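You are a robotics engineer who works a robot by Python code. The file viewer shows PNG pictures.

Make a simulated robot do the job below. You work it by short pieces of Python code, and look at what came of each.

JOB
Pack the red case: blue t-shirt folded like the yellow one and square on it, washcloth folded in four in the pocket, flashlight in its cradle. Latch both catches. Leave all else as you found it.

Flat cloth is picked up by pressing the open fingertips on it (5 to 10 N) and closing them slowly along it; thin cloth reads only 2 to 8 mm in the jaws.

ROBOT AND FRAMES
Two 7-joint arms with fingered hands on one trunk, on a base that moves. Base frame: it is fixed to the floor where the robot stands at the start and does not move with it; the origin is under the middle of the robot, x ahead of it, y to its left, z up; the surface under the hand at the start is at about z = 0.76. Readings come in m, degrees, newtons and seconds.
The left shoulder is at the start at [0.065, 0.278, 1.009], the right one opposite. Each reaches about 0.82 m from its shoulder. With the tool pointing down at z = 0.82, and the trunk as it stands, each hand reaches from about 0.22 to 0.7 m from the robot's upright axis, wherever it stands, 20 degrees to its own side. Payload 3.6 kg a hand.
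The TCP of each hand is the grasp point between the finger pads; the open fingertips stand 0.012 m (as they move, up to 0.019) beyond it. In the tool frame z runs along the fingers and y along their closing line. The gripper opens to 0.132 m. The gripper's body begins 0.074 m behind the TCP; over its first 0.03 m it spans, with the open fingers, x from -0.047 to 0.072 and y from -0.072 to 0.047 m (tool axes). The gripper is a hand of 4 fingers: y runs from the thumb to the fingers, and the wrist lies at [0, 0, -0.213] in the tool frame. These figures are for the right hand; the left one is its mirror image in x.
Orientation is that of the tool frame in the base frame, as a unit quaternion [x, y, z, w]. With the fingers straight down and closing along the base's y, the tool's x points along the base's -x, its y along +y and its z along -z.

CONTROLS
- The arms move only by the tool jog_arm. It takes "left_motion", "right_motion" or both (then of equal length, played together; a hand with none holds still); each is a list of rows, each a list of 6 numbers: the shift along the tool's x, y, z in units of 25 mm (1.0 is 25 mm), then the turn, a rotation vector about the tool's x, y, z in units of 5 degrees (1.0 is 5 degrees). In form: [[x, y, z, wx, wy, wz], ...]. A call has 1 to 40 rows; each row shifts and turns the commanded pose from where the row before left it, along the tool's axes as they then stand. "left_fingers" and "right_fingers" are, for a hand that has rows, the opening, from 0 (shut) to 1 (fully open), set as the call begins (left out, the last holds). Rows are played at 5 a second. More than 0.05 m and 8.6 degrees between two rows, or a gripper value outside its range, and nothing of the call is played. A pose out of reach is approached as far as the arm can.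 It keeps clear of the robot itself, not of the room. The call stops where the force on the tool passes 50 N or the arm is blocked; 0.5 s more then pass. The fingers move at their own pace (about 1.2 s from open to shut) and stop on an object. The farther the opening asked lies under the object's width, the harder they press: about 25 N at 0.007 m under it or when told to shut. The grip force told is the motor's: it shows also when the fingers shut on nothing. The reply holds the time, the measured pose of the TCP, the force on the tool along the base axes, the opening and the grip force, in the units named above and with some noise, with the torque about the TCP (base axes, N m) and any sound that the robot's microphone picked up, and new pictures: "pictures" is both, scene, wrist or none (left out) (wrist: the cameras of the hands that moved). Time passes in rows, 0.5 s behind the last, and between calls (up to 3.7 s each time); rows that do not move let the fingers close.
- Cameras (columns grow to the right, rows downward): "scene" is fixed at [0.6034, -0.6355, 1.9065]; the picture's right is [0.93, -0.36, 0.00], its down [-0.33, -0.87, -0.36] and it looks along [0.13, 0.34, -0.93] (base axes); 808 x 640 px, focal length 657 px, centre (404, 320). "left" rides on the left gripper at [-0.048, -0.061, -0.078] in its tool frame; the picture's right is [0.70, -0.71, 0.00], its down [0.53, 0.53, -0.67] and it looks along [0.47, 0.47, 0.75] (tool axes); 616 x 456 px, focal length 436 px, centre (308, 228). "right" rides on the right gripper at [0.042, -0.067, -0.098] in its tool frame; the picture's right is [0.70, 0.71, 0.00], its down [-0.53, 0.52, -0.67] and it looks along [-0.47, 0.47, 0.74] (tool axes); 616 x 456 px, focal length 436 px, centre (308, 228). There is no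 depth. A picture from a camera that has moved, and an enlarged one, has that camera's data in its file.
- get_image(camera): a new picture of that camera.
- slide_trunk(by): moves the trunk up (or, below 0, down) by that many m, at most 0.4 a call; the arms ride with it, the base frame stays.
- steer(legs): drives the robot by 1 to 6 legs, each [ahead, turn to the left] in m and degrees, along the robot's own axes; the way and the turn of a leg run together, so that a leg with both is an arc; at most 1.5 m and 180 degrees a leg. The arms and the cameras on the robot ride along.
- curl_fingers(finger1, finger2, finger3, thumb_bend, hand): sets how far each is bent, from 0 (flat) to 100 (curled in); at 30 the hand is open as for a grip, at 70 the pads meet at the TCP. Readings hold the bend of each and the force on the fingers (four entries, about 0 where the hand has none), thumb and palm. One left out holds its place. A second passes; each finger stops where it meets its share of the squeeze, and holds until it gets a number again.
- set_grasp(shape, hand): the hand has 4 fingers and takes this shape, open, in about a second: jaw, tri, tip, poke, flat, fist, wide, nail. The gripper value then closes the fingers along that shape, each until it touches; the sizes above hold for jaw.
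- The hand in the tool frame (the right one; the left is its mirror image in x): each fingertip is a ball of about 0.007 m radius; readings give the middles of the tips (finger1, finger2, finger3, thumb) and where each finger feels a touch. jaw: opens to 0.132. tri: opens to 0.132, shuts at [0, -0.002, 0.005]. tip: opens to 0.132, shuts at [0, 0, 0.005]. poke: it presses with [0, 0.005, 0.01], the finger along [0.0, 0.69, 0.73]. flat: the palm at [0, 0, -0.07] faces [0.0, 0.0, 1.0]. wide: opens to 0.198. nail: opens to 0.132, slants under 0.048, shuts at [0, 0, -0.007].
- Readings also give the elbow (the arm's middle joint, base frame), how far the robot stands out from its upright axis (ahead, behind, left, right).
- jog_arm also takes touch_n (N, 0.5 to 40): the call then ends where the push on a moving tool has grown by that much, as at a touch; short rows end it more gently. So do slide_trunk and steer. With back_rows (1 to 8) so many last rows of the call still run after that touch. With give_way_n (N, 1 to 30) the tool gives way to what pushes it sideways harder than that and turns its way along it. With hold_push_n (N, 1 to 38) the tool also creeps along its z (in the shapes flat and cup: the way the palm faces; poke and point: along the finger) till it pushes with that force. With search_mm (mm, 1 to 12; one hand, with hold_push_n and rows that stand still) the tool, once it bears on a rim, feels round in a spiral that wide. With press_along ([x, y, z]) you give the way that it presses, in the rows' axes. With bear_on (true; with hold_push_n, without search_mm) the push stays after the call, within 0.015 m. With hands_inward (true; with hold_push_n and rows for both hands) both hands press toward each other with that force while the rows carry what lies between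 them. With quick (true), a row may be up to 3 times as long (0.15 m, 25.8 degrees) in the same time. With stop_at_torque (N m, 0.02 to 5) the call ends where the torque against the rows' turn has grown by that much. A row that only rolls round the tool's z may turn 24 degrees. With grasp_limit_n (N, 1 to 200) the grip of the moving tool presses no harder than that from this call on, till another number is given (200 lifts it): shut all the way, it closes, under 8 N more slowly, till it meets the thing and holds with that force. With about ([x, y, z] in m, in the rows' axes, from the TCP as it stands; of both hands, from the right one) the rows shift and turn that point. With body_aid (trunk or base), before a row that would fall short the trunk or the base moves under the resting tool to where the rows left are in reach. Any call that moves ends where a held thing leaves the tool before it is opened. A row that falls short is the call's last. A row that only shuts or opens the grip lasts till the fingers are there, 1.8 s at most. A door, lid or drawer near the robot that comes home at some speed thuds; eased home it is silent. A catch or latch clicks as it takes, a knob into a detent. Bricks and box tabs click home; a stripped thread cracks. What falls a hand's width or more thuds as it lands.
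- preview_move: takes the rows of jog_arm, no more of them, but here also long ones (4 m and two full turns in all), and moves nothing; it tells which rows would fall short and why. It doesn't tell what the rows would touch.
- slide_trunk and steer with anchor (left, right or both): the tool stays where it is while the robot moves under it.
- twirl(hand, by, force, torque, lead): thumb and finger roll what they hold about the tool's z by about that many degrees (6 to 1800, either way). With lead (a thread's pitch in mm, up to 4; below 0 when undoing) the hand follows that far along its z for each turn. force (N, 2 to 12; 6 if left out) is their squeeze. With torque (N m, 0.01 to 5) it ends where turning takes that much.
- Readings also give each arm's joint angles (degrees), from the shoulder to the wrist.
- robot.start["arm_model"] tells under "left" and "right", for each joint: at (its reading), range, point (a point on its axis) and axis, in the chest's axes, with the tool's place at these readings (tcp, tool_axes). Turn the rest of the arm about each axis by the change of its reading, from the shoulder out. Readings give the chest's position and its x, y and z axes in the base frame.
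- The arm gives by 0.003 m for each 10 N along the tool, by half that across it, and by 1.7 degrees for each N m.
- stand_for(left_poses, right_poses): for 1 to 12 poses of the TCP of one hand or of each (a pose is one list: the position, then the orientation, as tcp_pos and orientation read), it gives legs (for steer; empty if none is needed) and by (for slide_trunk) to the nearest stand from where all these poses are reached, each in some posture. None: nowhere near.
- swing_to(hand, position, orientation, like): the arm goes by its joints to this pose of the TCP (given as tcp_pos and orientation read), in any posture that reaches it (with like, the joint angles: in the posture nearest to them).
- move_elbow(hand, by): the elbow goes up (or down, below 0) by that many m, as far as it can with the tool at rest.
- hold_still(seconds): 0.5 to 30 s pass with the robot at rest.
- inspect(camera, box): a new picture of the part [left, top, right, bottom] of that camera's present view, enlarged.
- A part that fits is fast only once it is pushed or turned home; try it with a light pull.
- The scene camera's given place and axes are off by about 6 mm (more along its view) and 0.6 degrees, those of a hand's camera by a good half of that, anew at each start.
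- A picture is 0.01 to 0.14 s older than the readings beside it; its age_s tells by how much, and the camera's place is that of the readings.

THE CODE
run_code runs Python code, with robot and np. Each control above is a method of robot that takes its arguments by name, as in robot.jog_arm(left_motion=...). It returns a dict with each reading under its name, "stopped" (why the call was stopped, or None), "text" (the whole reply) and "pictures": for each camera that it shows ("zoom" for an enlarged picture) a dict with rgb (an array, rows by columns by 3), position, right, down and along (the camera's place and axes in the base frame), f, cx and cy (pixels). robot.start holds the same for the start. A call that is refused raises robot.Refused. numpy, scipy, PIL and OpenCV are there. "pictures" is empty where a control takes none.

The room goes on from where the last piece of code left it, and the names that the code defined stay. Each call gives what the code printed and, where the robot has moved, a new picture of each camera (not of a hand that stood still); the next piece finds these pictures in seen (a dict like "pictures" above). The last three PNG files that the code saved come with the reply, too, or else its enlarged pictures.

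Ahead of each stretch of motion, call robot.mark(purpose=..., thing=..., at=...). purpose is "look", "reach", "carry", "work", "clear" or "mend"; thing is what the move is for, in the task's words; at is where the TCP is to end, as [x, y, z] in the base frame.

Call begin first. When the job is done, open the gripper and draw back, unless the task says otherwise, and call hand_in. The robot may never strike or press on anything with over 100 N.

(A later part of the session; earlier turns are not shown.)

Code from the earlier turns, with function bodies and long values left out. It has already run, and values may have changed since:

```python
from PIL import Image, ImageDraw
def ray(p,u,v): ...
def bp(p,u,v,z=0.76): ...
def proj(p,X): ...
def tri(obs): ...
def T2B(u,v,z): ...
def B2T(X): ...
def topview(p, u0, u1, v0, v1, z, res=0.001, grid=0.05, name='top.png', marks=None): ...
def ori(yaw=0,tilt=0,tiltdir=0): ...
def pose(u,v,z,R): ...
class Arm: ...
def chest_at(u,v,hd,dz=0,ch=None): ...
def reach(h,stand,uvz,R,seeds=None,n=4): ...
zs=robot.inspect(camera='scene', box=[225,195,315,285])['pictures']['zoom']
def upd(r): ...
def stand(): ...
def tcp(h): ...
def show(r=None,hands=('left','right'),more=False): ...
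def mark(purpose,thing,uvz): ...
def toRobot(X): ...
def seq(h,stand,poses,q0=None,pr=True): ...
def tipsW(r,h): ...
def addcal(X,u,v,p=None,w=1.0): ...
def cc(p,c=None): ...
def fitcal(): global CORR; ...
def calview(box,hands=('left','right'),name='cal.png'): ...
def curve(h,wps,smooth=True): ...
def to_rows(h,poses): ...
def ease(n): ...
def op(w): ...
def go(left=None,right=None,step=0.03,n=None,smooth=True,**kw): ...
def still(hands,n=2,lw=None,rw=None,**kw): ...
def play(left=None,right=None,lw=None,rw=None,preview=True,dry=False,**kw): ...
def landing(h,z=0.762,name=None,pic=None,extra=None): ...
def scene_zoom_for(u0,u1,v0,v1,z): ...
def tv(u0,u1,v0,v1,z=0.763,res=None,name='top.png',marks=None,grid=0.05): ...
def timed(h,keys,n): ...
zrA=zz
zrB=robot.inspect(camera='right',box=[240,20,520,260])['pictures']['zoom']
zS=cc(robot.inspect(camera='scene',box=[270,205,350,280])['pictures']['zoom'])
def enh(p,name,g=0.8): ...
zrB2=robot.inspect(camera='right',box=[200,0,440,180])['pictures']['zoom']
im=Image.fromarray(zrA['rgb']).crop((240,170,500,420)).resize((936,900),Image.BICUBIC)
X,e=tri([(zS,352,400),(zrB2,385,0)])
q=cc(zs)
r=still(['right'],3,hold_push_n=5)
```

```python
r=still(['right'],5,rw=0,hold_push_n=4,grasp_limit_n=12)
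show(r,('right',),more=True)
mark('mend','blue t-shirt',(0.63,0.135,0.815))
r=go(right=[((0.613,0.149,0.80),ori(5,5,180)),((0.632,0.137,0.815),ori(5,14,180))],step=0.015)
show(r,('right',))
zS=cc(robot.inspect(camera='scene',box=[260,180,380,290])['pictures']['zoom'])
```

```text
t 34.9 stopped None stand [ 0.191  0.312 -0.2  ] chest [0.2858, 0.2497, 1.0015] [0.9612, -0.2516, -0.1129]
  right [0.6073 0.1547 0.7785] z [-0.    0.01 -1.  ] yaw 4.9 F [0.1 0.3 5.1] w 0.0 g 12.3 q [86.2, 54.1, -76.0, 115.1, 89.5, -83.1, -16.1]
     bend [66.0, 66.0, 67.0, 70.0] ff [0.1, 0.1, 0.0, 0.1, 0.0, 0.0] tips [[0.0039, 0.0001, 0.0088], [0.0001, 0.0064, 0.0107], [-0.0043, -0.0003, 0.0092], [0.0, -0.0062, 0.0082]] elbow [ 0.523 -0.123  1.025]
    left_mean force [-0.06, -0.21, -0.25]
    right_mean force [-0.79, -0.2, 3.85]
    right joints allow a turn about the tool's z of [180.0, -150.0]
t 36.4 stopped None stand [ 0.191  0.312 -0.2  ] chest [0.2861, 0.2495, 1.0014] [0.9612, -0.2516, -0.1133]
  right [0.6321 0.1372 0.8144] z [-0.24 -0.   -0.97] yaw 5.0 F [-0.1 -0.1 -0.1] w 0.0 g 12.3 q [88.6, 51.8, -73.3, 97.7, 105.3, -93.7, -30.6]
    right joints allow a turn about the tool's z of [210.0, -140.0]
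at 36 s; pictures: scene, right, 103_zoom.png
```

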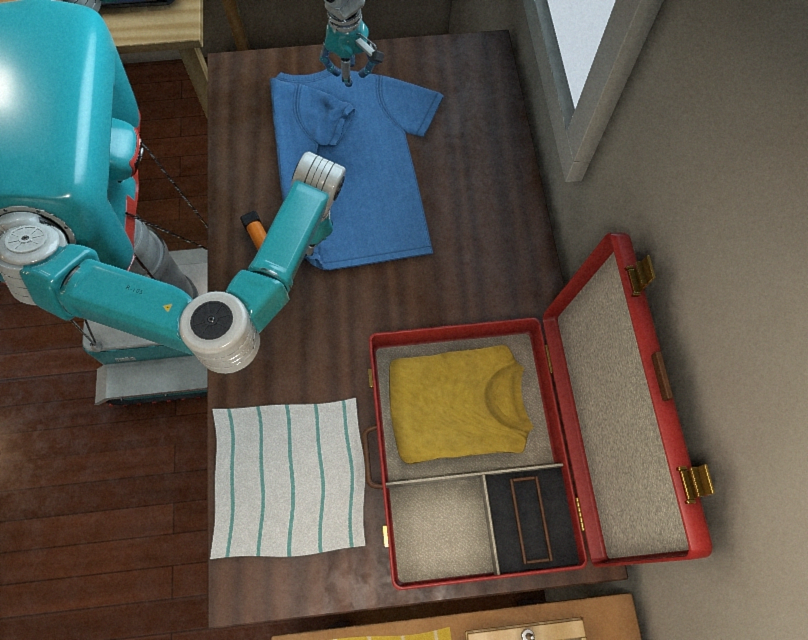

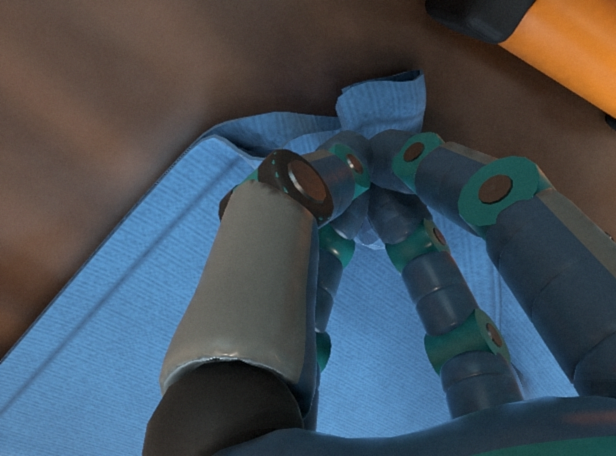

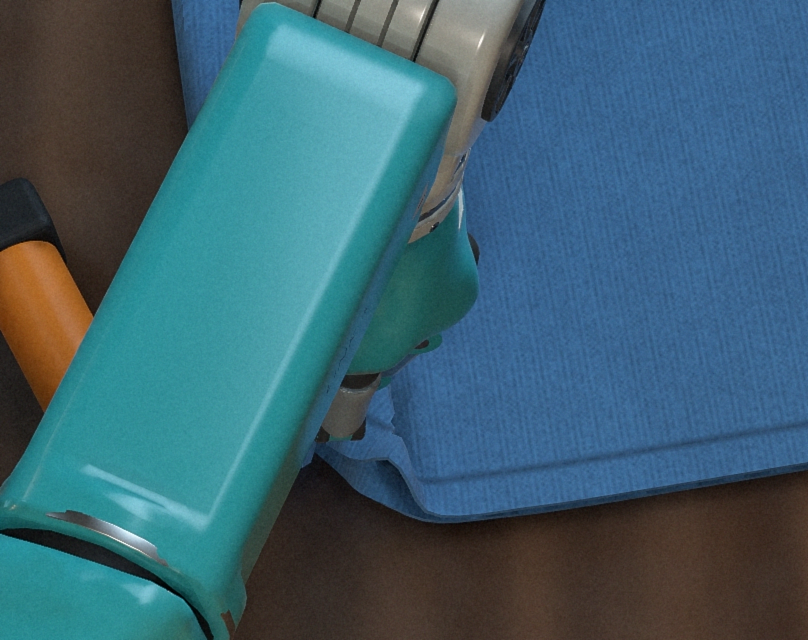

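```python
mark('mend','blue t-shirt',(0.675,0.128,0.79))
r=go(right=[((0.645,0.126,0.818),ori(5,20,180)),((0.674,0.126,0.794),ori(5,30,180))],step=0.015)
show(r,('right',))
zS=cc(robot.inspect(camera='scene',box=[260,180,380,290])['pictures']['zoom'])
```

```text
t 37.9 stopped None stand [ 0.191  0.312 -0.2  ] chest [0.286, 0.2495, 1.0014] [0.9612, -0.2515, -0.1133]
  right [0.674  0.1252 0.7928] z [-0.5  -0.01 -0.86] yaw 4.3 F [ 0.2 -0.  -0.2] w 0.0 g 12.4 q [87.5, 39.5, -75.5, 66.1, 111.5, -106.7, -48.4]
    right joints allow a turn about the tool's z of [240.0, -120.0]
at 38 s; pictures: scene, right, 107_zoom.png
```

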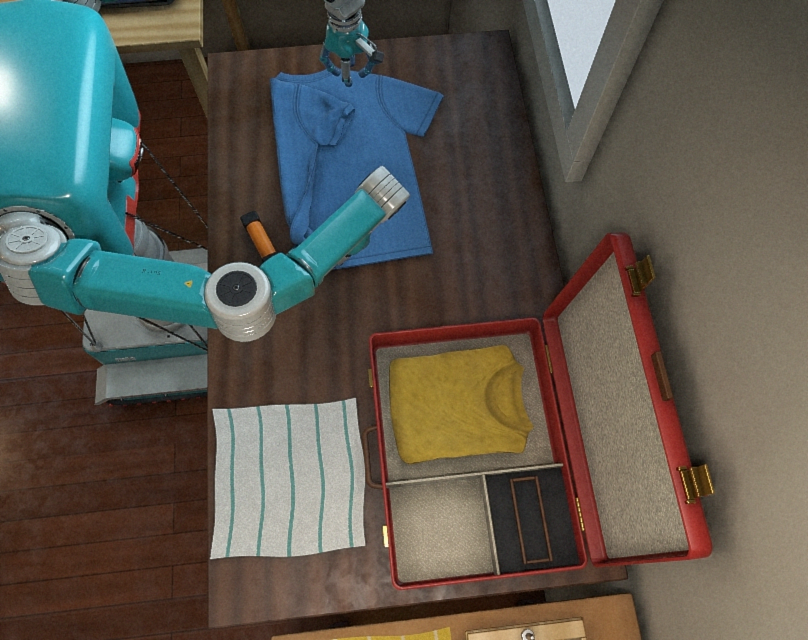

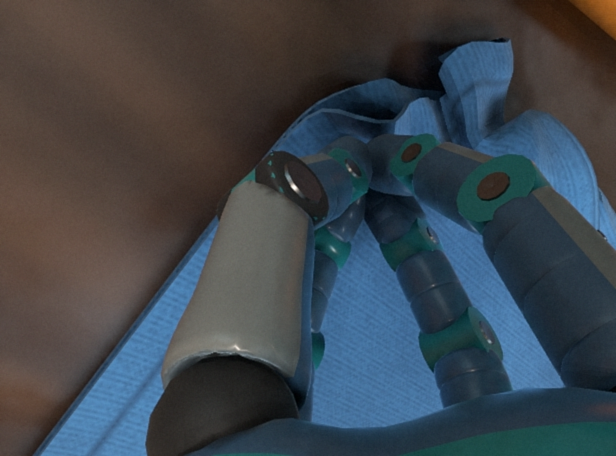

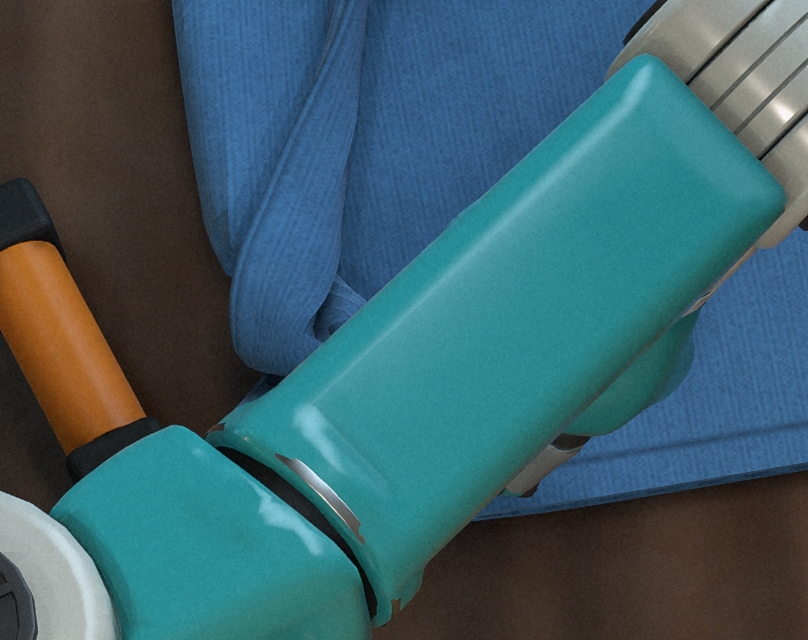

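```python
mark('mend','blue t-shirt',(0.608,0.157,0.775))
r=go(right=[((0.645,0.135,0.82),ori(3,14,180)),((0.612,0.152,0.828),ori(0))],rw=0.04,step=0.025)
r=upd(robot.set_grasp(shape='tip',hand='right'))
show(r,('right',),more=True)
prC=robot.get_image(camera='right')['pictures']['right']
zS=cc(robot.inspect(camera='scene',box=[270,205,350,280])['pictures']['zoom']); enh(zS,'a.png')
topview(prC,0.55,0.72,0.08,0.30,0.772,res=0.0003,name='topR.png',grid=0.02);
```

```text
t 40.5 stopped None stand [ 0.191  0.312 -0.2  ] chest [0.2861, 0.2495, 1.0011] [0.9612, -0.2515, -0.1136]
  right [0.6118 0.1525 0.8285] z [ 0.    0.01 -1.  ] yaw -0.0 F [ 0.3 -0.   0.3] w 0.1272 g 0.1 q [91.3, 56.1, -73.1, 114.6, 95.8, -86.9, -12.2]
     bend [7.0, 31.0, 9.0, 32.0] ff [0.1, 0.0, 0.0, 0.0, 0.0, 0.0] tips [[0.0946, 0.0004, -0.0077], [-0.0002, 0.0725, 0.0062], [-0.0922, 0.0001, -0.007], [0.0, -0.0722, 0.0043]] elbow [ 0.521 -0.125  1.053]
at 40 s; pictures: scene, right, a.png, topR.png
```

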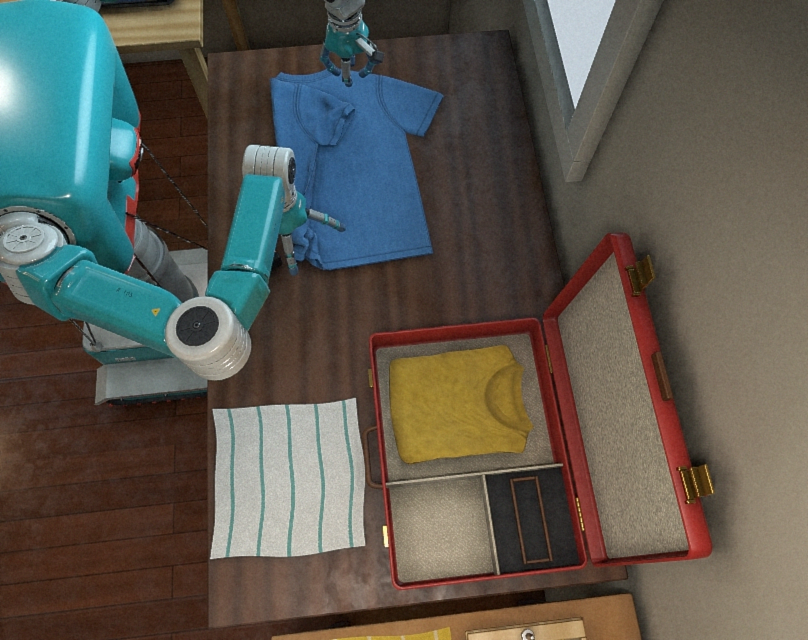

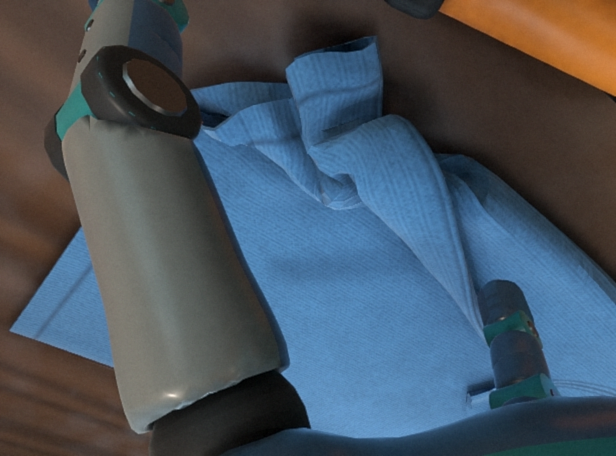

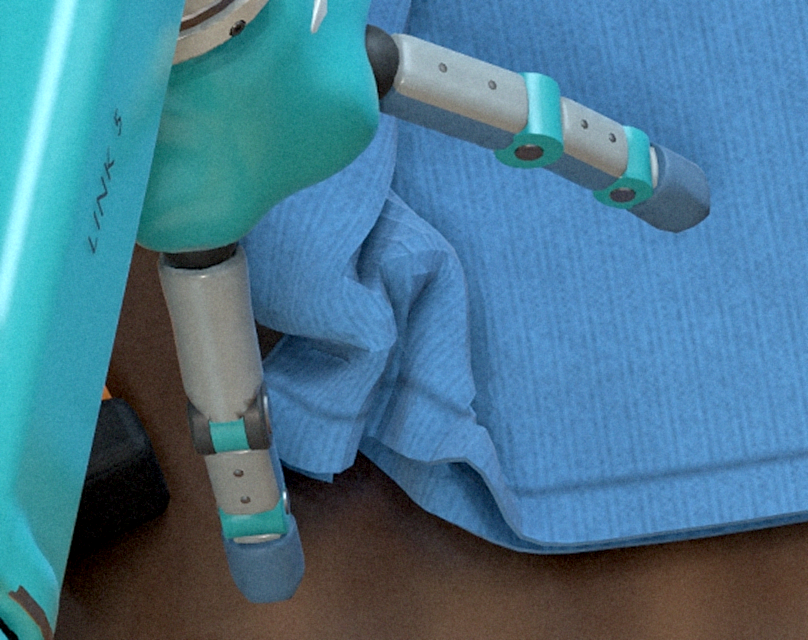

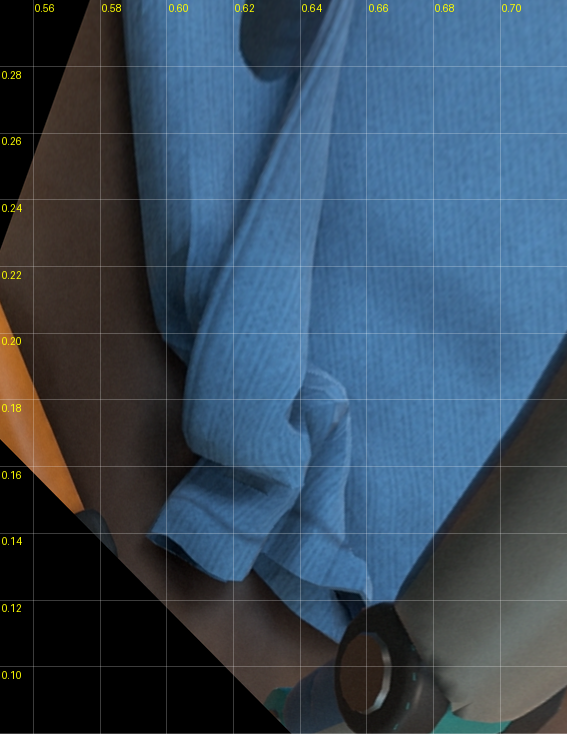

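```python
r=go(right=[((0.609,0.155,0.812),ori(-6))],rw=0.028,n=4)
r=go(right=[((0.608,0.156,0.777),ori(-8))],n=3)
r=still(['right'],4,hold_push_n=7)
show(r,('right',),more=True)
```

```text
t 44.1 stopped None stand [ 0.191  0.312 -0.2  ] chest [0.2859, 0.2496, 1.0018] [0.9613, -0.2516, -0.1126]
  right [0.6073 0.1565 0.7711] z [-0.    0.01 -1.  ] yaw -7.8 F [0.2 0.6 6.4] w 0.0232 g 0.4 q [86.8, 53.4, -78.0, 114.8, 89.0, -81.9, -2.8]
     bend [9.0, 68.0, 9.0, 62.0] ff [0.0, 0.0, 0.0, 0.0, 0.1, 0.0] tips [[0.0922, -0.0007, -0.0047], [-0.0001, 0.0125, 0.0027], [-0.0922, 0.0003, -0.0049], [0.0004, -0.0176, 0.0036]] elbow [ 0.526 -0.119  1.026]
    left_mean force [-0.07, -0.04, -0.37]
    right_mean force [0.19, -0.28, 2.95]
    right joints allow a turn about the tool's z of [170.0, -170.0]
at 44 s; pictures: scene, right
```

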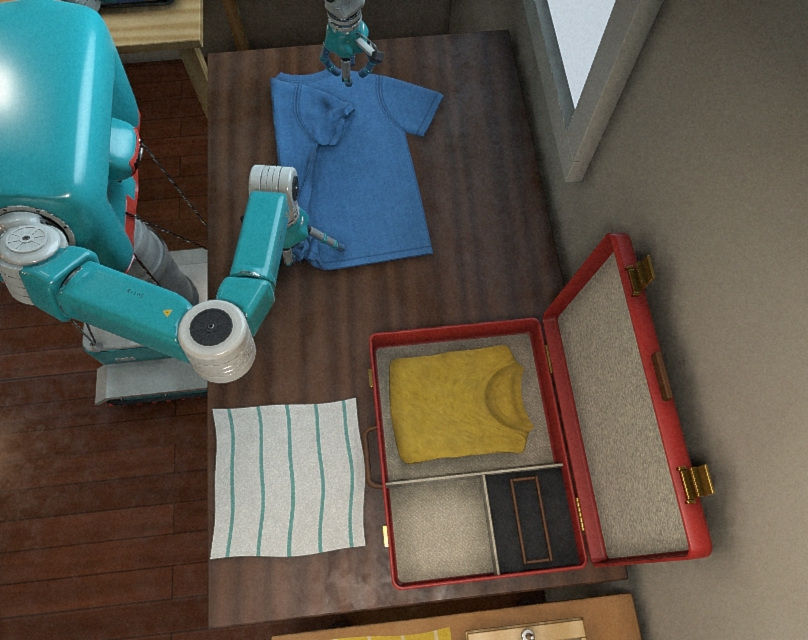

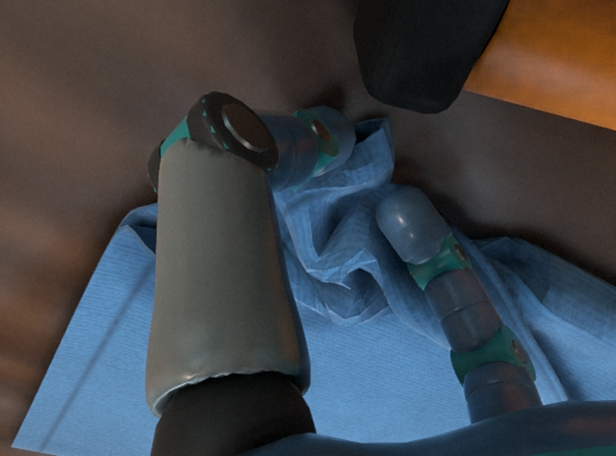

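```python
r=still(['right'],5,rw=0,hold_push_n=7,grasp_limit_n=7.5)
show(r,('right',),more=True)
r=still(['right'],1,rw=0,grasp_limit_n=12)
show(r,('right',),more=True)
zz=robot.inspect(camera='right',box=[240,70,480,250])
```

```text
t 45.6 stopped None stand [ 0.191  0.312 -0.2  ] chest [0.2858, 0.2496, 1.0018] [0.9613, -0.2516, -0.1124]
  right [0.6075 0.1562 0.769 ] z [ 0. -0. -1.] yaw -7.7 F [-0.3 -1.   7.5] w 0.0136 g 7.4 q [86.8, 53.1, -78.3, 114.6, 88.6, -82.1, -2.7]
     bend [20.0, 73.0, 20.0, 65.0] ff [0.7, 0.0, 0.0, 0.0, 0.1, 0.0] tips [[0.0806, 0.0, 0.0015], [-0.0003, 0.0044, 0.0006], [-0.0806, 0.0003, 0.0015], [0.0, -0.0095, 0.0015]] elbow [ 0.526 -0.118  1.025]
    left_mean force [-0.06, -0.03, -0.34]
    right_mean force [-0.55, -0.65, 5.24]
    right_touch [[0.0643, 0.0032, -0.013], None, None, None]
    right joints allow a turn about the tool's z of [170.0, -170.0]
t 46.3 stopped None stand [ 0.191  0.312 -0.2  ] chest [0.2858, 0.2496, 1.0018] [0.9613, -0.2516, -0.1124]
  right [0.6075 0.1561 0.7692] z [ 0. -0. -1.] yaw -7.7 F [-0.5 -1.2  7.5] w 0.0126 g 12.1 q [86.8, 53.1, -78.3, 114.6, 88.6, -82.1, -2.6]
     bend [20.0, 73.0, 20.0, 66.0] ff [0.5, 0.1, 0.0, 0.1, 0.0, 0.0] tips [[0.0806, 0.0, 0.0015], [-0.0003, 0.0044, 0.0006], [-0.0806, 0.0003, 0.0015], [0.0, -0.009, 0.0021]] elbow [ 0.526 -0.118  1.025]
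    left_mean force [-0.03, 0.02, -0.37]
    right_mean force [-0.65, -1.01, 7.25]
    right_touch [[0.0639, 0.0031, -0.0119], None, None, None]
    right joints allow a turn about the tool's z of [170.0, -170.0]
at 46 s; pictures: scene, right, 123_zoom.png
```

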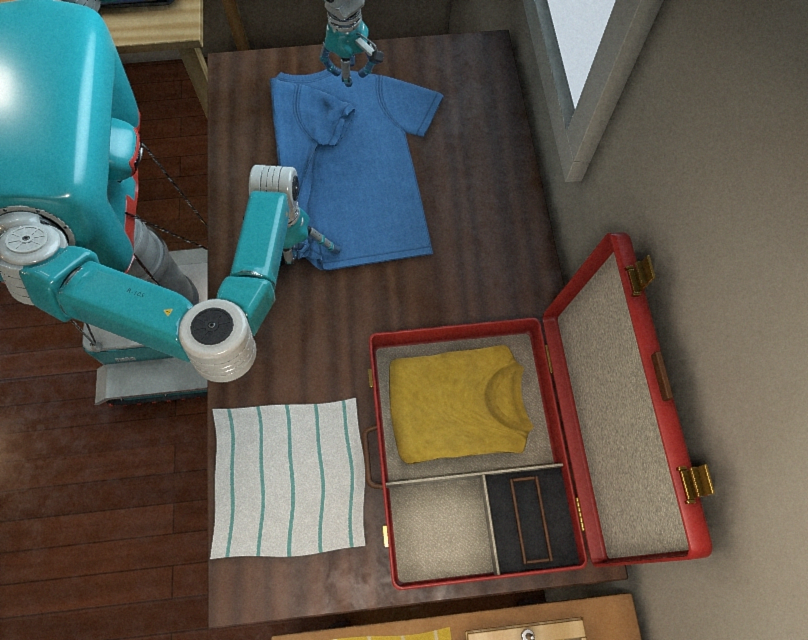

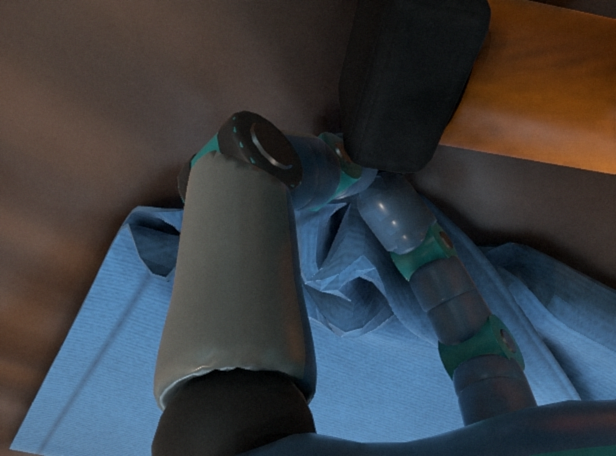

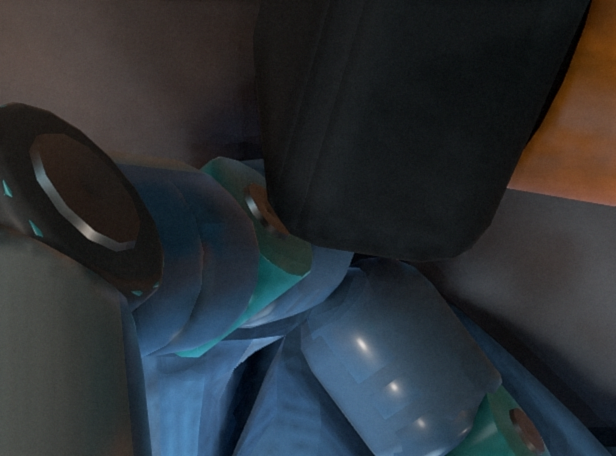

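```python
r=go(right=[((0.606,0.156,0.79),ori(-8)),((0.608,0.152,0.812),ori(-8))],step=0.01)
show(r,('right',),more=True)
zS=cc(robot.inspect(camera='scene',box=[230,185,350,290])['pictures']['zoom']); enh(zS,'a.png')
```

```text
t 48.0 stopped None stand [ 0.191  0.312 -0.2  ] chest [0.2863, 0.2494, 1.0017] [0.9612, -0.2516, -0.113]
  right [0.6077 0.1516 0.8093] z [-0.    0.01 -1.  ] yaw -8.4 F [ 0.1 -0.3 -0.1] w 0.0072 g 7.5 q [89.8, 55.7, -75.0, 115.4, 93.8, -85.1, -3.2]
     bend [17.0, 72.0, 17.0, 67.0] ff [0.0, 0.0, 0.1, 0.1, 0.0, 0.0] tips [[0.0848, 0.0006, -0.0005], [-0.0001, 0.0038, 0.0028], [-0.0852, 0.0, 0.0002], [-0.0001, -0.0098, 0.0037]] elbow [ 0.521 -0.125  1.045]
    right joints allow a turn about the tool's z of [170.0, -160.0]
at 48 s; pictures: scene, right, a.png
```

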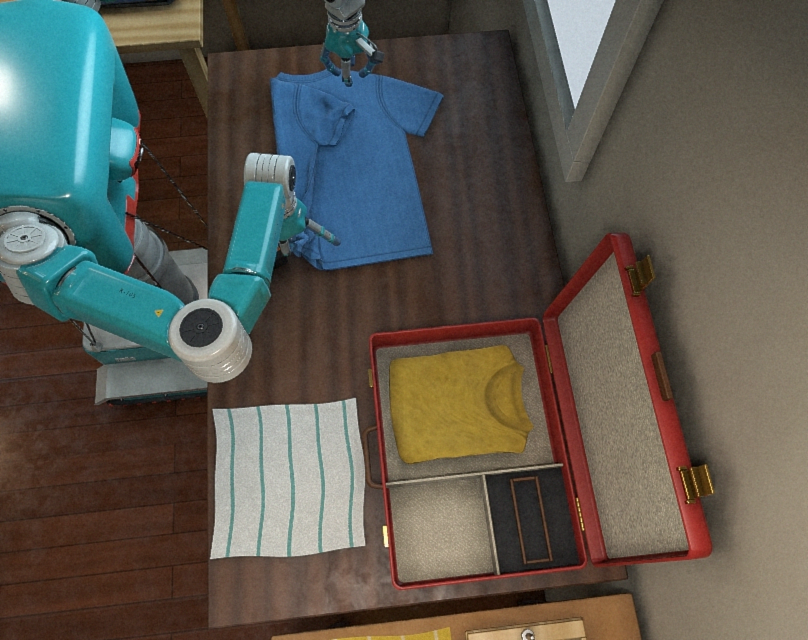

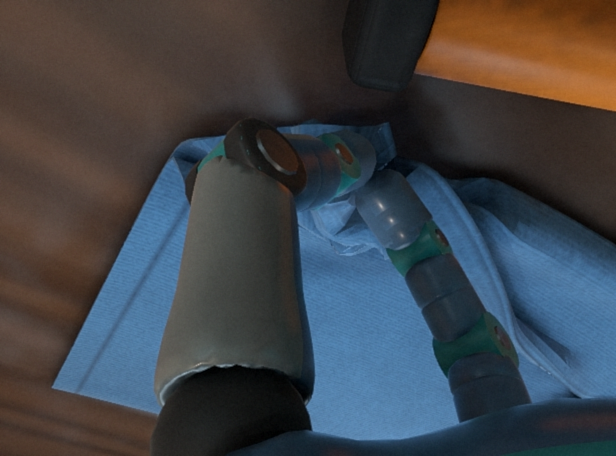

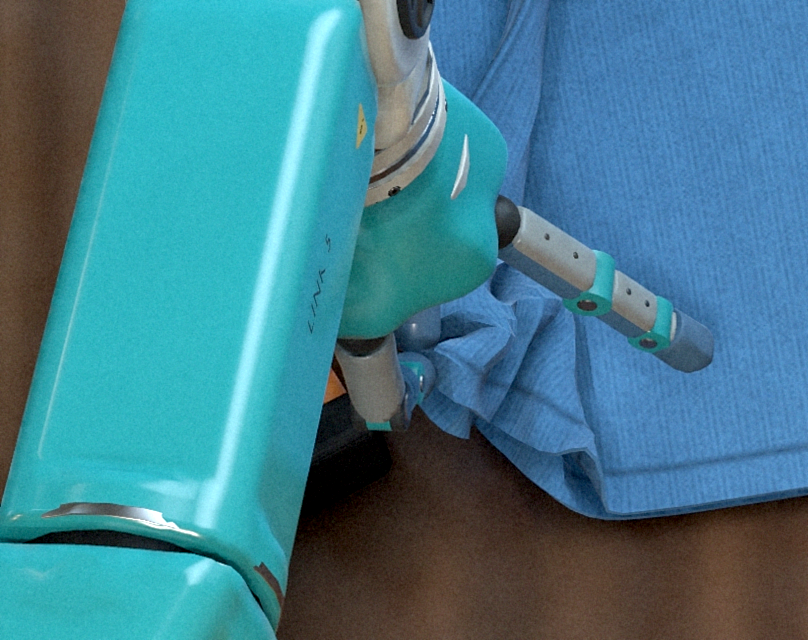

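```python
mark('mend','flashlight',(0.555,0.178,0.78))
r=go(right=[((0.585,0.163,0.84),ori(-15)),((0.56,0.175,0.845),ori(-20))],rw=0.07,step=0.025)
r=upd(robot.set_grasp(shape='jaw',hand='right'))
show(r,('right',),more=True)
prD=robot.get_image(camera='right')['pictures']['right']
topview(prD,0.47,0.72,0.06,0.30,0.789,res=0.0003,name='topR.png',grid=0.02);
zS=cc(robot.inspect(camera='scene',box=[230,185,350,290])['pictures']['zoom']); enh(zS,'a.png')
```

```text
t 50.1 stopped None stand [ 0.191  0.312 -0.2  ] chest [0.2862, 0.2494, 1.0018] [0.9612, -0.2516, -0.1129]
  right [0.5604 0.1748 0.8436] z [ 0. -0. -1.] yaw -19.9 F [ 0.  -0.4  0. ] w 0.1312 g 0.1 q [94.5, 54.3, -72.3, 123.4, 98.4, -87.7, 19.0]
     bend [30.0, 30.0, 30.0, 31.0] ff [0.0, 0.1, 0.0, 0.1, 0.0, 0.1] tips [[0.069, -0.0005, 0.0082], [-0.0006, 0.0712, 0.0062], [-0.069, 0.0003, 0.0074], [0.0001, -0.0733, 0.0047]] elbow [ 0.526 -0.112  1.067]
at 50 s; pictures: scene, right, topR.png, a.png
```

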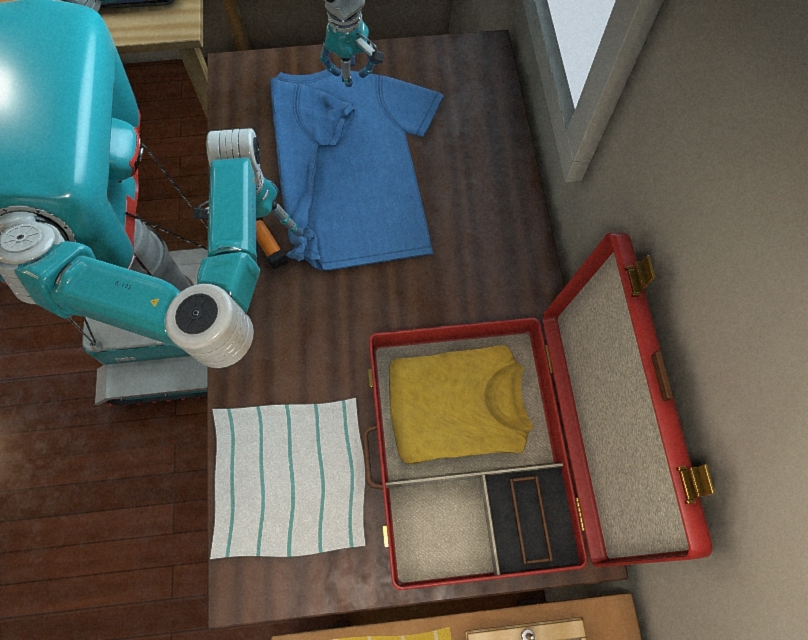

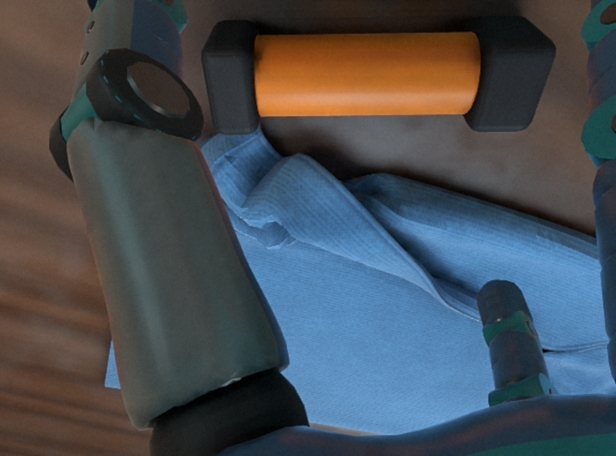

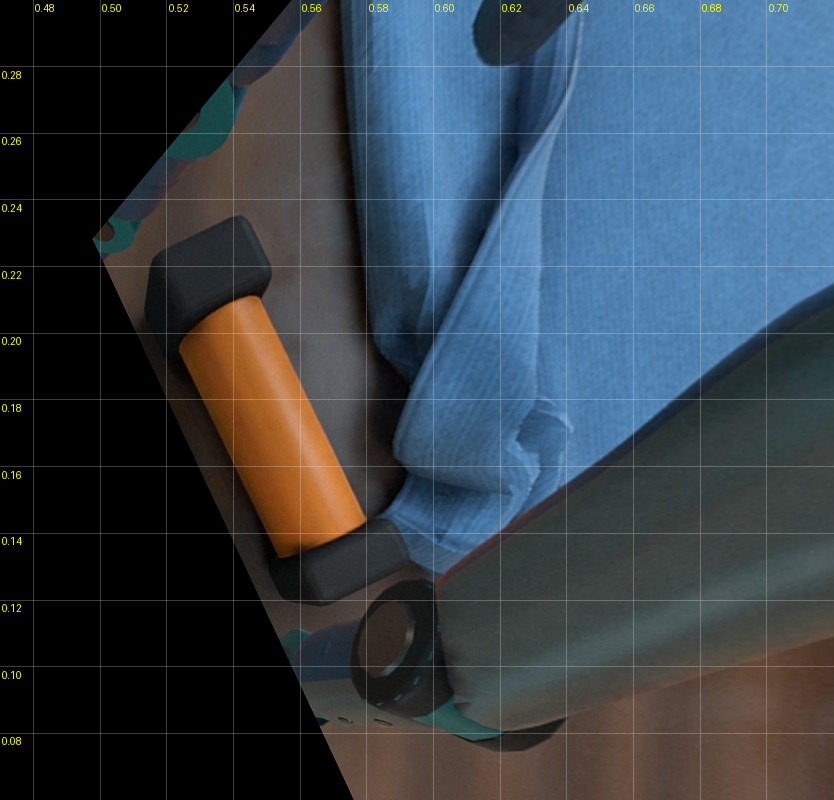

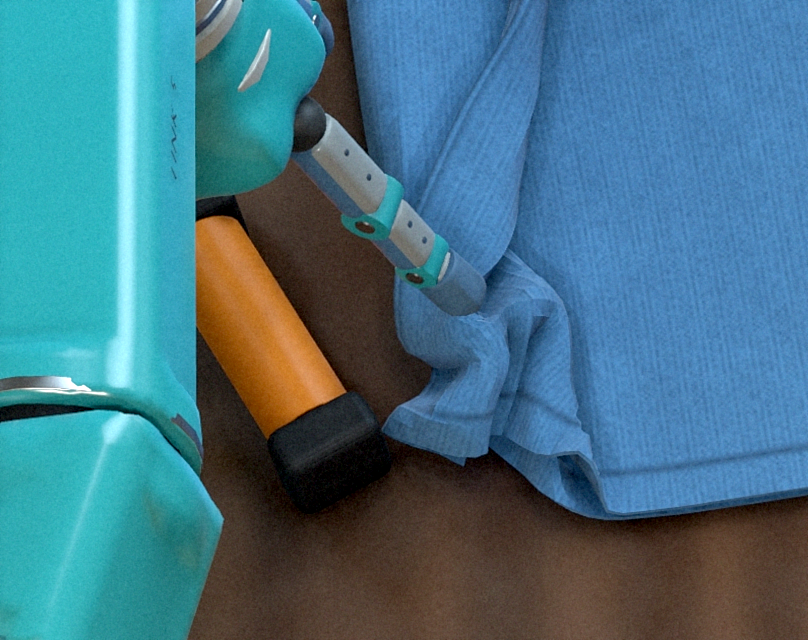

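```python
r=go(right=[((0.553,0.178,0.822),ori(-19))],rw=0.064,n=4)
r=go(right=[((0.5525,0.178,0.779),ori(-19))],n=4)
show(r,('right',),more=True)
r=still(['right'],3,rw=0,grasp_limit_n=15)
show(r,('right',),more=True)
```

```text
t 52.6 stopped None stand [ 0.191  0.312 -0.2  ] chest [0.2862, 0.2493, 1.0016] [0.9612, -0.2516, -0.1131]
  right [0.5524 0.1782 0.7784] z [-0. -0. -1.] yaw -18.8 F [-0.1 -0.5  0. ] w 0.0642 g 0.0 q [89.0, 51.4, -78.6, 124.8, 88.9, -82.5, 20.7]
     bend [51.0, 51.0, 51.0, 50.0] ff [0.1, 0.0, 0.1, 0.1, 0.0, 0.0] tips [[0.039, 0.0, 0.0048], [-0.0002, 0.0373, 0.0051], [-0.0394, 0.0005, 0.0045], [0.0002, -0.0393, 0.0051]] elbow [ 0.532 -0.108  1.032]
    right joints allow a turn about the tool's z of [150.0, -190.0]
t 54.3 stopped None stand [ 0.191  0.312 -0.2  ] chest [0.2863, 0.2494, 1.0016] [0.9612, -0.2516, -0.1131]
  right [0.5525 0.1781 0.7786] z [-0. -0. -1.] yaw -18.8 F [-0.2 -0.4  0.1] w 0.04 g 15.5 q [89.0, 51.4, -78.5, 124.9, 88.8, -82.5, 20.7]
     bend [59.0, 59.0, 59.0, 58.0] ff [12.4, 12.8, 12.8, 0.0, 13.0, 0.0] tips [[0.025, -0.0002, 0.0041], [0.0002, 0.0262, 0.0036], [-0.0264, -0.0002, 0.0046], [0.0004, -0.0252, 0.0055]] elbow [ 0.532 -0.108  1.032]
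    left_mean force [-0.17, 0.06, -0.26]
    right_mean force [-0.01, -0.18, 0.19]
    right_touch [[0.0211, 0.0035, 0.0041], [0.0025, 0.0228, 0.0037], [-0.0228, -0.004, 0.0042], [-0.003, -0.0224, 0.0036]]
    right joints allow a turn about the tool's z of [150.0, -190.0]
at 54 s; pictures: scene, right
```

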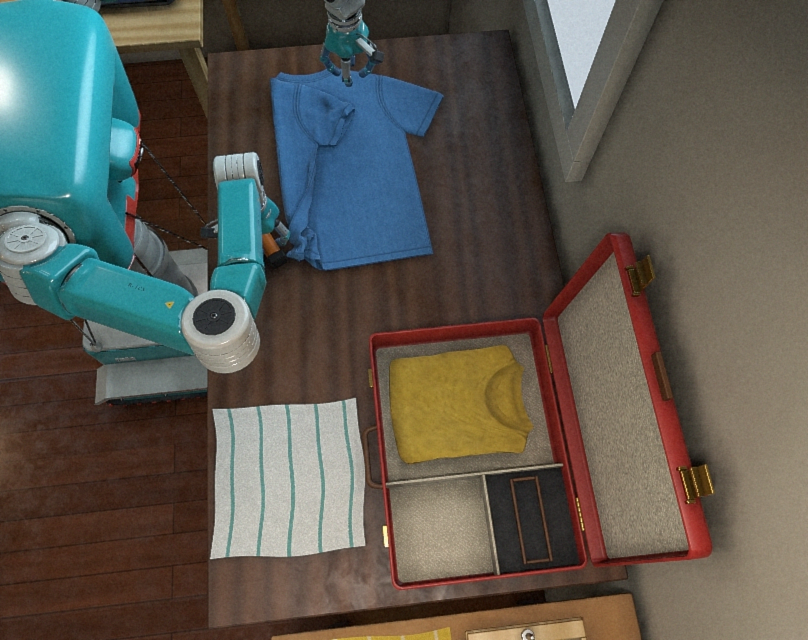

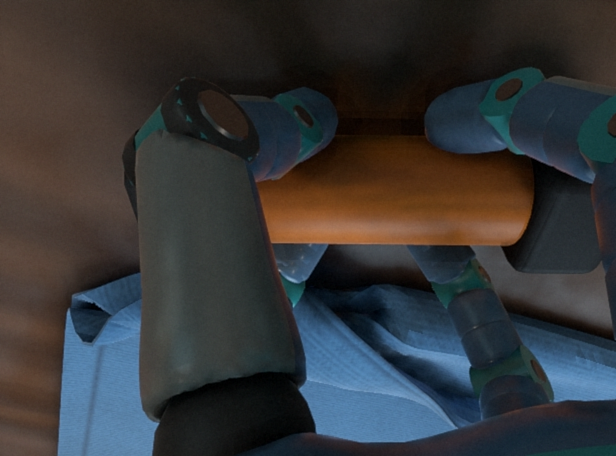

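```python
mark('mend','flashlight',(0.56,-0.025,0.779))
r=go(right=[((0.548,0.16,0.80),ori(-20)),((0.552,0.07,0.805),ori(-33)),((0.56,-0.018,0.797),ori(-45)),((0.56,-0.025,0.7785),ori(-45))],step=0.03)
show(r,('right',))
r=still(['right'],1,rw=0.062)
mark('mend','blue t-shirt',(0.61,0.15,0.775))
r=go(right=[((0.56,-0.024,0.815),ori(-45)),((0.58,0.05,0.835),ori(-30)),((0.606,0.14,0.825),ori(-15))],step=0.035)
show(r,('right',))
prD=robot.get_image(camera='right')['pictures']['right']
topview(prD,0.55,0.72,0.08,0.30,0.772,res=0.0003,name='topR.png',grid=0.02);
```

```text
t 56.6 stopped None stand [ 0.191  0.312 -0.2  ] chest [0.2861, 0.2492, 1.0016] [0.9612, -0.2515, -0.1129]
  right [ 0.5599 -0.0255  0.7777] z [-0.    0.01 -1.  ] yaw -45.1 F [-0.4 -0.4 -0.2] w 0.04 g 14.7 q [78.0, 88.9, -77.7, 128.7, 92.0, -75.0, 12.1]
    right_touch [[0.0213, 0.0029, 0.0035], [0.0028, 0.0226, 0.0036], [-0.0229, -0.0025, 0.0039], [-0.0027, -0.0218, 0.0043]]
    right joints allow a turn about the tool's z of [160.0, -180.0]
t 60.0 stopped None stand [ 0.191  0.312 -0.2  ] chest [0.2859, 0.2493, 1.0025] [0.9613, -0.2516, -0.1121]
  right [0.606  0.1404 0.8253] z [-0.  0. -1.] yaw -14.8 F [ 0.1 -0.5 -0.2] w 0.062 g 0.0 q [90.8, 58.2, -74.1, 116.5, 95.8, -86.1, 2.2]
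    right joints allow a turn about the tool's z of [170.0, -170.0]
at 60 s; pictures: scene, right, topR.png
```

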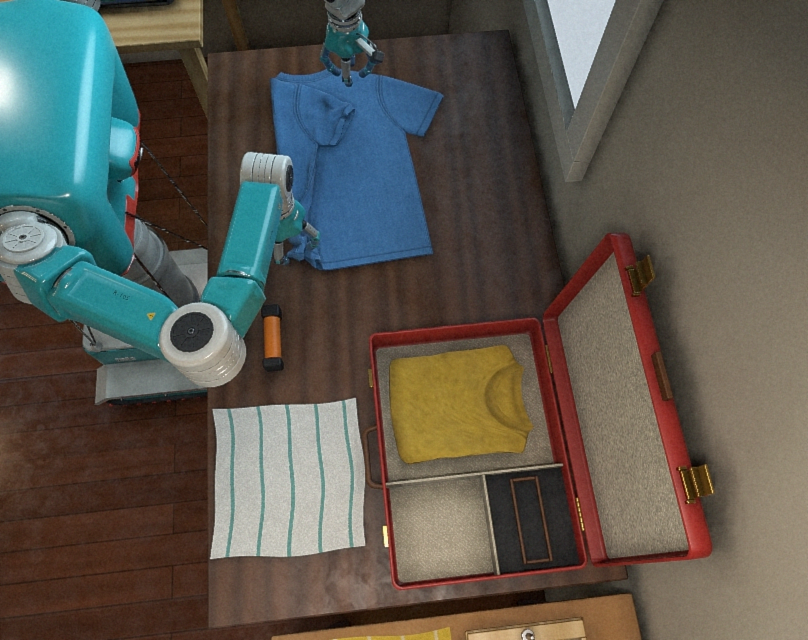

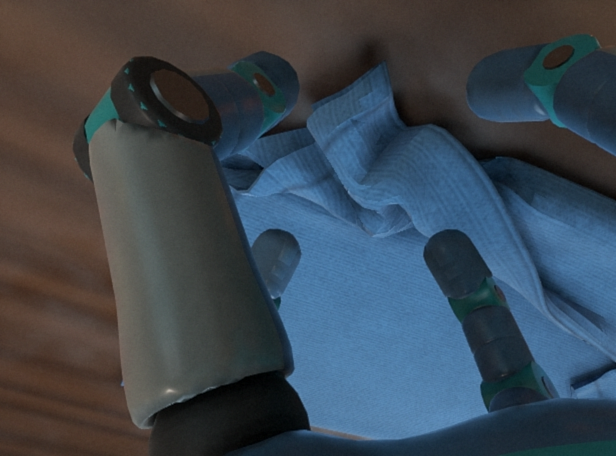

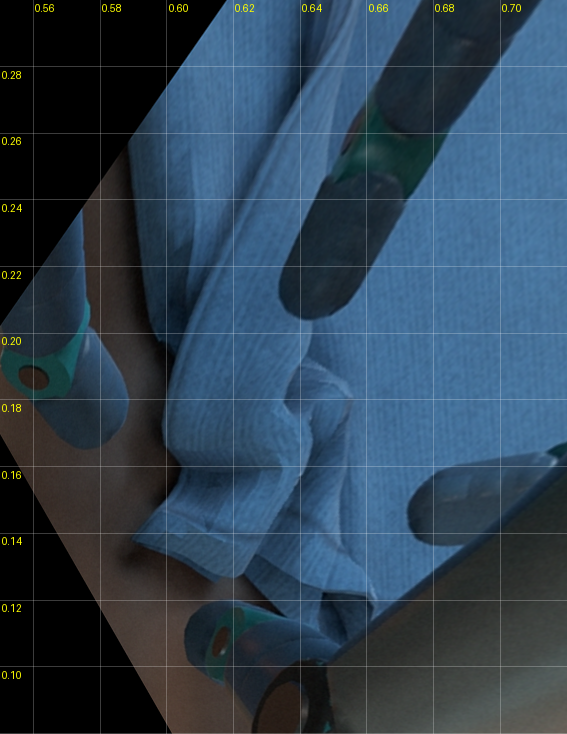

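```python
mark('mend','blue t-shirt',(0.535,0.134,0.777))
r=go(right=[((0.584,0.144,0.80),ori(-3,8,180)),((0.581,0.145,0.781),ori(0,8,180))],rw=0.05,step=0.02)
r=still(['right'],3,hold_push_n=4)
show(r,('right',),more=True)
p,R=tcp('right')
r=go(right=[((0.535,0.134,p[2]),R)],step=0.012,hold_push_n=4)
show(r,('right',),more=True)
```

```text
t 62.3 stopped None stand [ 0.191  0.312 -0.2  ] chest [0.2858, 0.2494, 1.0026] [0.9613, -0.2516, -0.1119]
  right [0.5812 0.1446 0.7778] z [-0.13 -0.   -0.99] yaw -0.1 F [ 0.9 -0.3  3.5] w 0.0514 g 0.2 q [85.3, 54.9, -76.0, 115.2, 96.2, -85.4, -12.4]
     bend [55.0, 55.0, 55.0, 54.0] ff [0.0, 0.0, 0.0, 0.1, 0.1, 0.1] tips [[0.0314, 0.0004, 0.0052], [0.0005, 0.0306, 0.0049], [-0.031, 0.0, 0.0047], [-0.0003, -0.0324, 0.0046]] elbow [ 0.52  -0.128  1.024]
    left_mean force [0.04, 0.07, -0.29]
    right_mean force [0.27, -0.29, 1.14]
    right joints allow a turn about the tool's z of [180.0, -160.0]
t 63.7 stopped None stand [ 0.191  0.312 -0.2  ] chest [0.2859, 0.2494, 1.0025] [0.9613, -0.2516, -0.112]
  right [0.535  0.1335 0.7782] z [-0.13 -0.   -0.99] yaw -0.2 F [0.6 0.2 0.9] w 0.0512 g 0.1 q [83.8, 59.0, -75.5, 126.1, 95.3, -84.3, -5.8]
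     bend [55.0, 55.0, 54.0, 54.0] ff [0.0, 0.1, 0.1, 0.1, 0.1, 0.1] tips [[0.0314, 0.0004, 0.0052], [0.0005, 0.0306, 0.0049], [-0.0318, -0.0004, 0.0058], [-0.0003, -0.0324, 0.0046]] elbow [ 0.507 -0.148  1.025]
    right joints allow a turn about the tool's z of [180.0, -160.0]
at 64 s; pictures: scene, right
```

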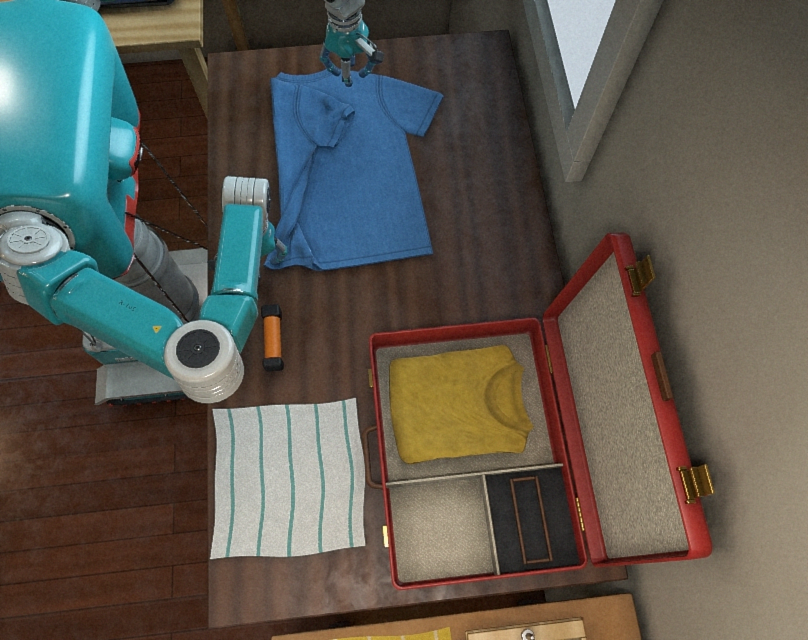

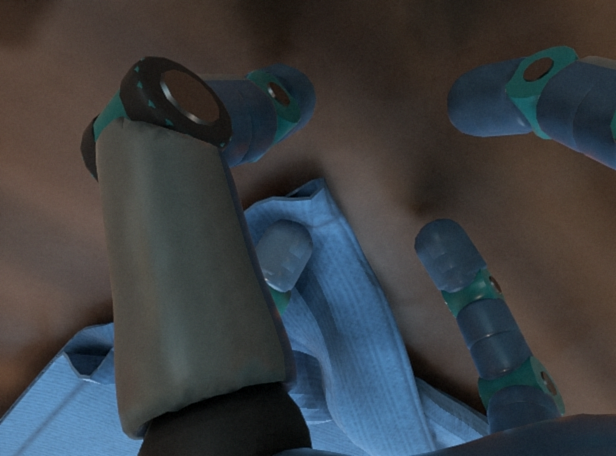

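```python
tv(0.48,0.80,0.06,0.45,z=0.768,grid=0.02);
prD=robot.get_image(camera='right')['pictures']['right']
topview(prD,0.50,0.72,0.08,0.30,0.766,res=0.0003,name='topR.png',grid=0.02);
```

```text
at 64 s; pictures: top.png, topR.png
```

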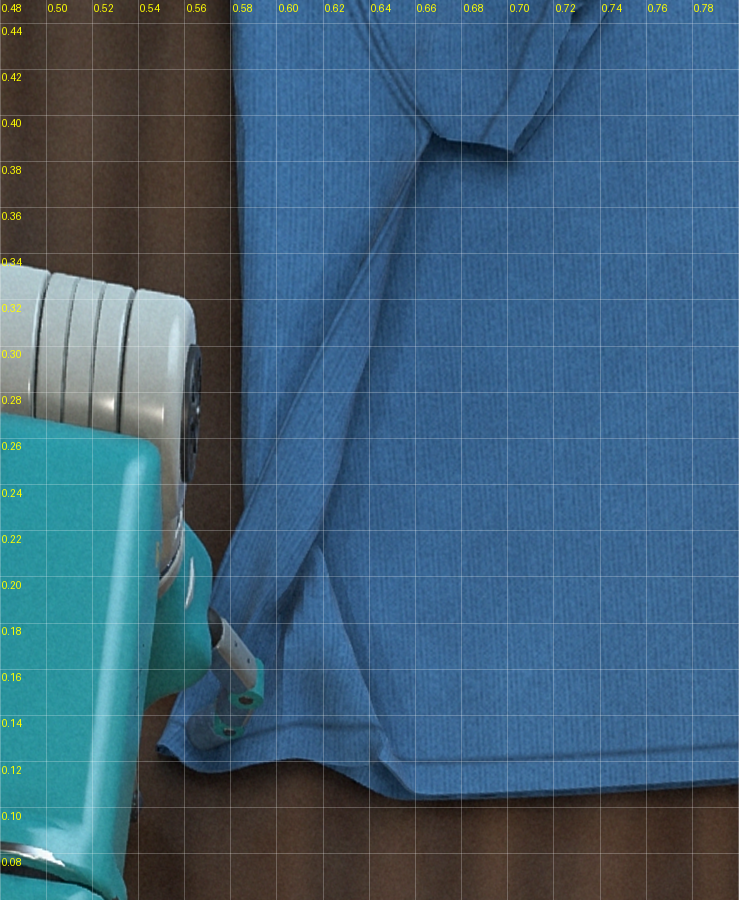

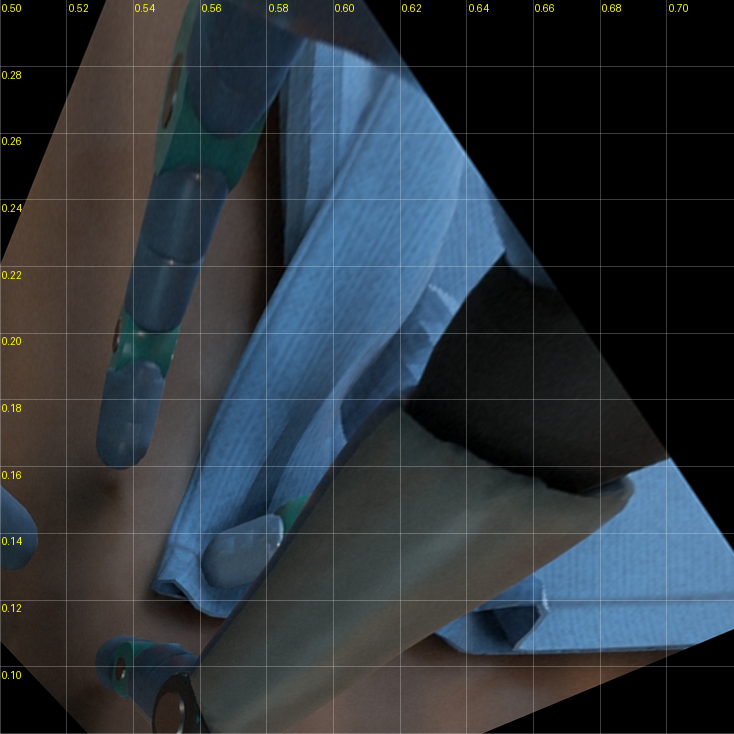

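```python
def pinch(hands,push=7,n0=4,n1=6,limit=15):
    hands=list(hands)
    r=still(hands,n0,hold_push_n=push); show(None,hands)
    kw={('lw' if h=='left' else 'rw'):0 for h in hands}
    r=still(hands,n1,hold_push_n=push,grasp_limit_n=7.5,**kw); show(None,hands)
    r=still(hands,1,grasp_limit_n=limit,**kw); show(None,hands,more=True)
mark('mend','blue t-shirt',(0.571,0.137,0.773))
r=go(right=[((0.54,0.134,0.792),ori(5,6,180)),((0.566,0.137,0.793),ori(26)),((0.571,0.137,0.776),ori(30))],rw=0.042,step=0.018)
pinch(['right'])
```

```text
t 67.2 stopped None stand [ 0.191  0.312 -0.2  ] chest [0.2856, 0.2496, 1.0026] [0.9614, -0.2516, -0.1116]
  right [0.5711 0.1382 0.7718] z [ 0.01  0.01 -1.  ] yaw 30.2 F [0.1 0.1 6.8] w 0.0424 g 0.0 q [82.9, 58.0, -75.1, 124.4, 86.7, -83.3, -36.3]
t 69.1 stopped None stand [ 0.191  0.312 -0.2  ] chest [0.2848, 0.25, 1.003] [0.9615, -0.2516, -0.1107]
  right [0.5704 0.1378 0.7746] z [ 0.  0. -1.] yaw 30.2 F [-2.7 -1.9 12.4] w 0.0 g 7.0 q [83.2, 58.0, -74.9, 124.3, 87.4, -83.7, -36.4]
t 69.6 stopped None stand [ 0.191  0.312 -0.2  ] chest [0.2856, 0.2498, 1.0027] [0.9614, -0.2516, -0.1115]
  right [0.5713 0.138  0.773 ] z [ 0.  0. -1.] yaw 30.1 F [-0.6 -0.1  8.7] w 0.0 g 15.2 q [83.1, 57.9, -75.0, 124.2, 87.1, -83.5, -36.4]
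     bend [69.0, 68.0, 67.0, 70.0] ff [0.0, 0.0, 0.0, 0.1, 0.0, 0.1] tips [[0.0062, -0.0001, 0.0069], [0.0009, 0.0085, 0.0064], [-0.0133, 0.0, 0.0047], [-0.0002, -0.0054, 0.0059]] elbow [ 0.51  -0.144  1.02 ]
at 70 s; pictures: scene, right
```

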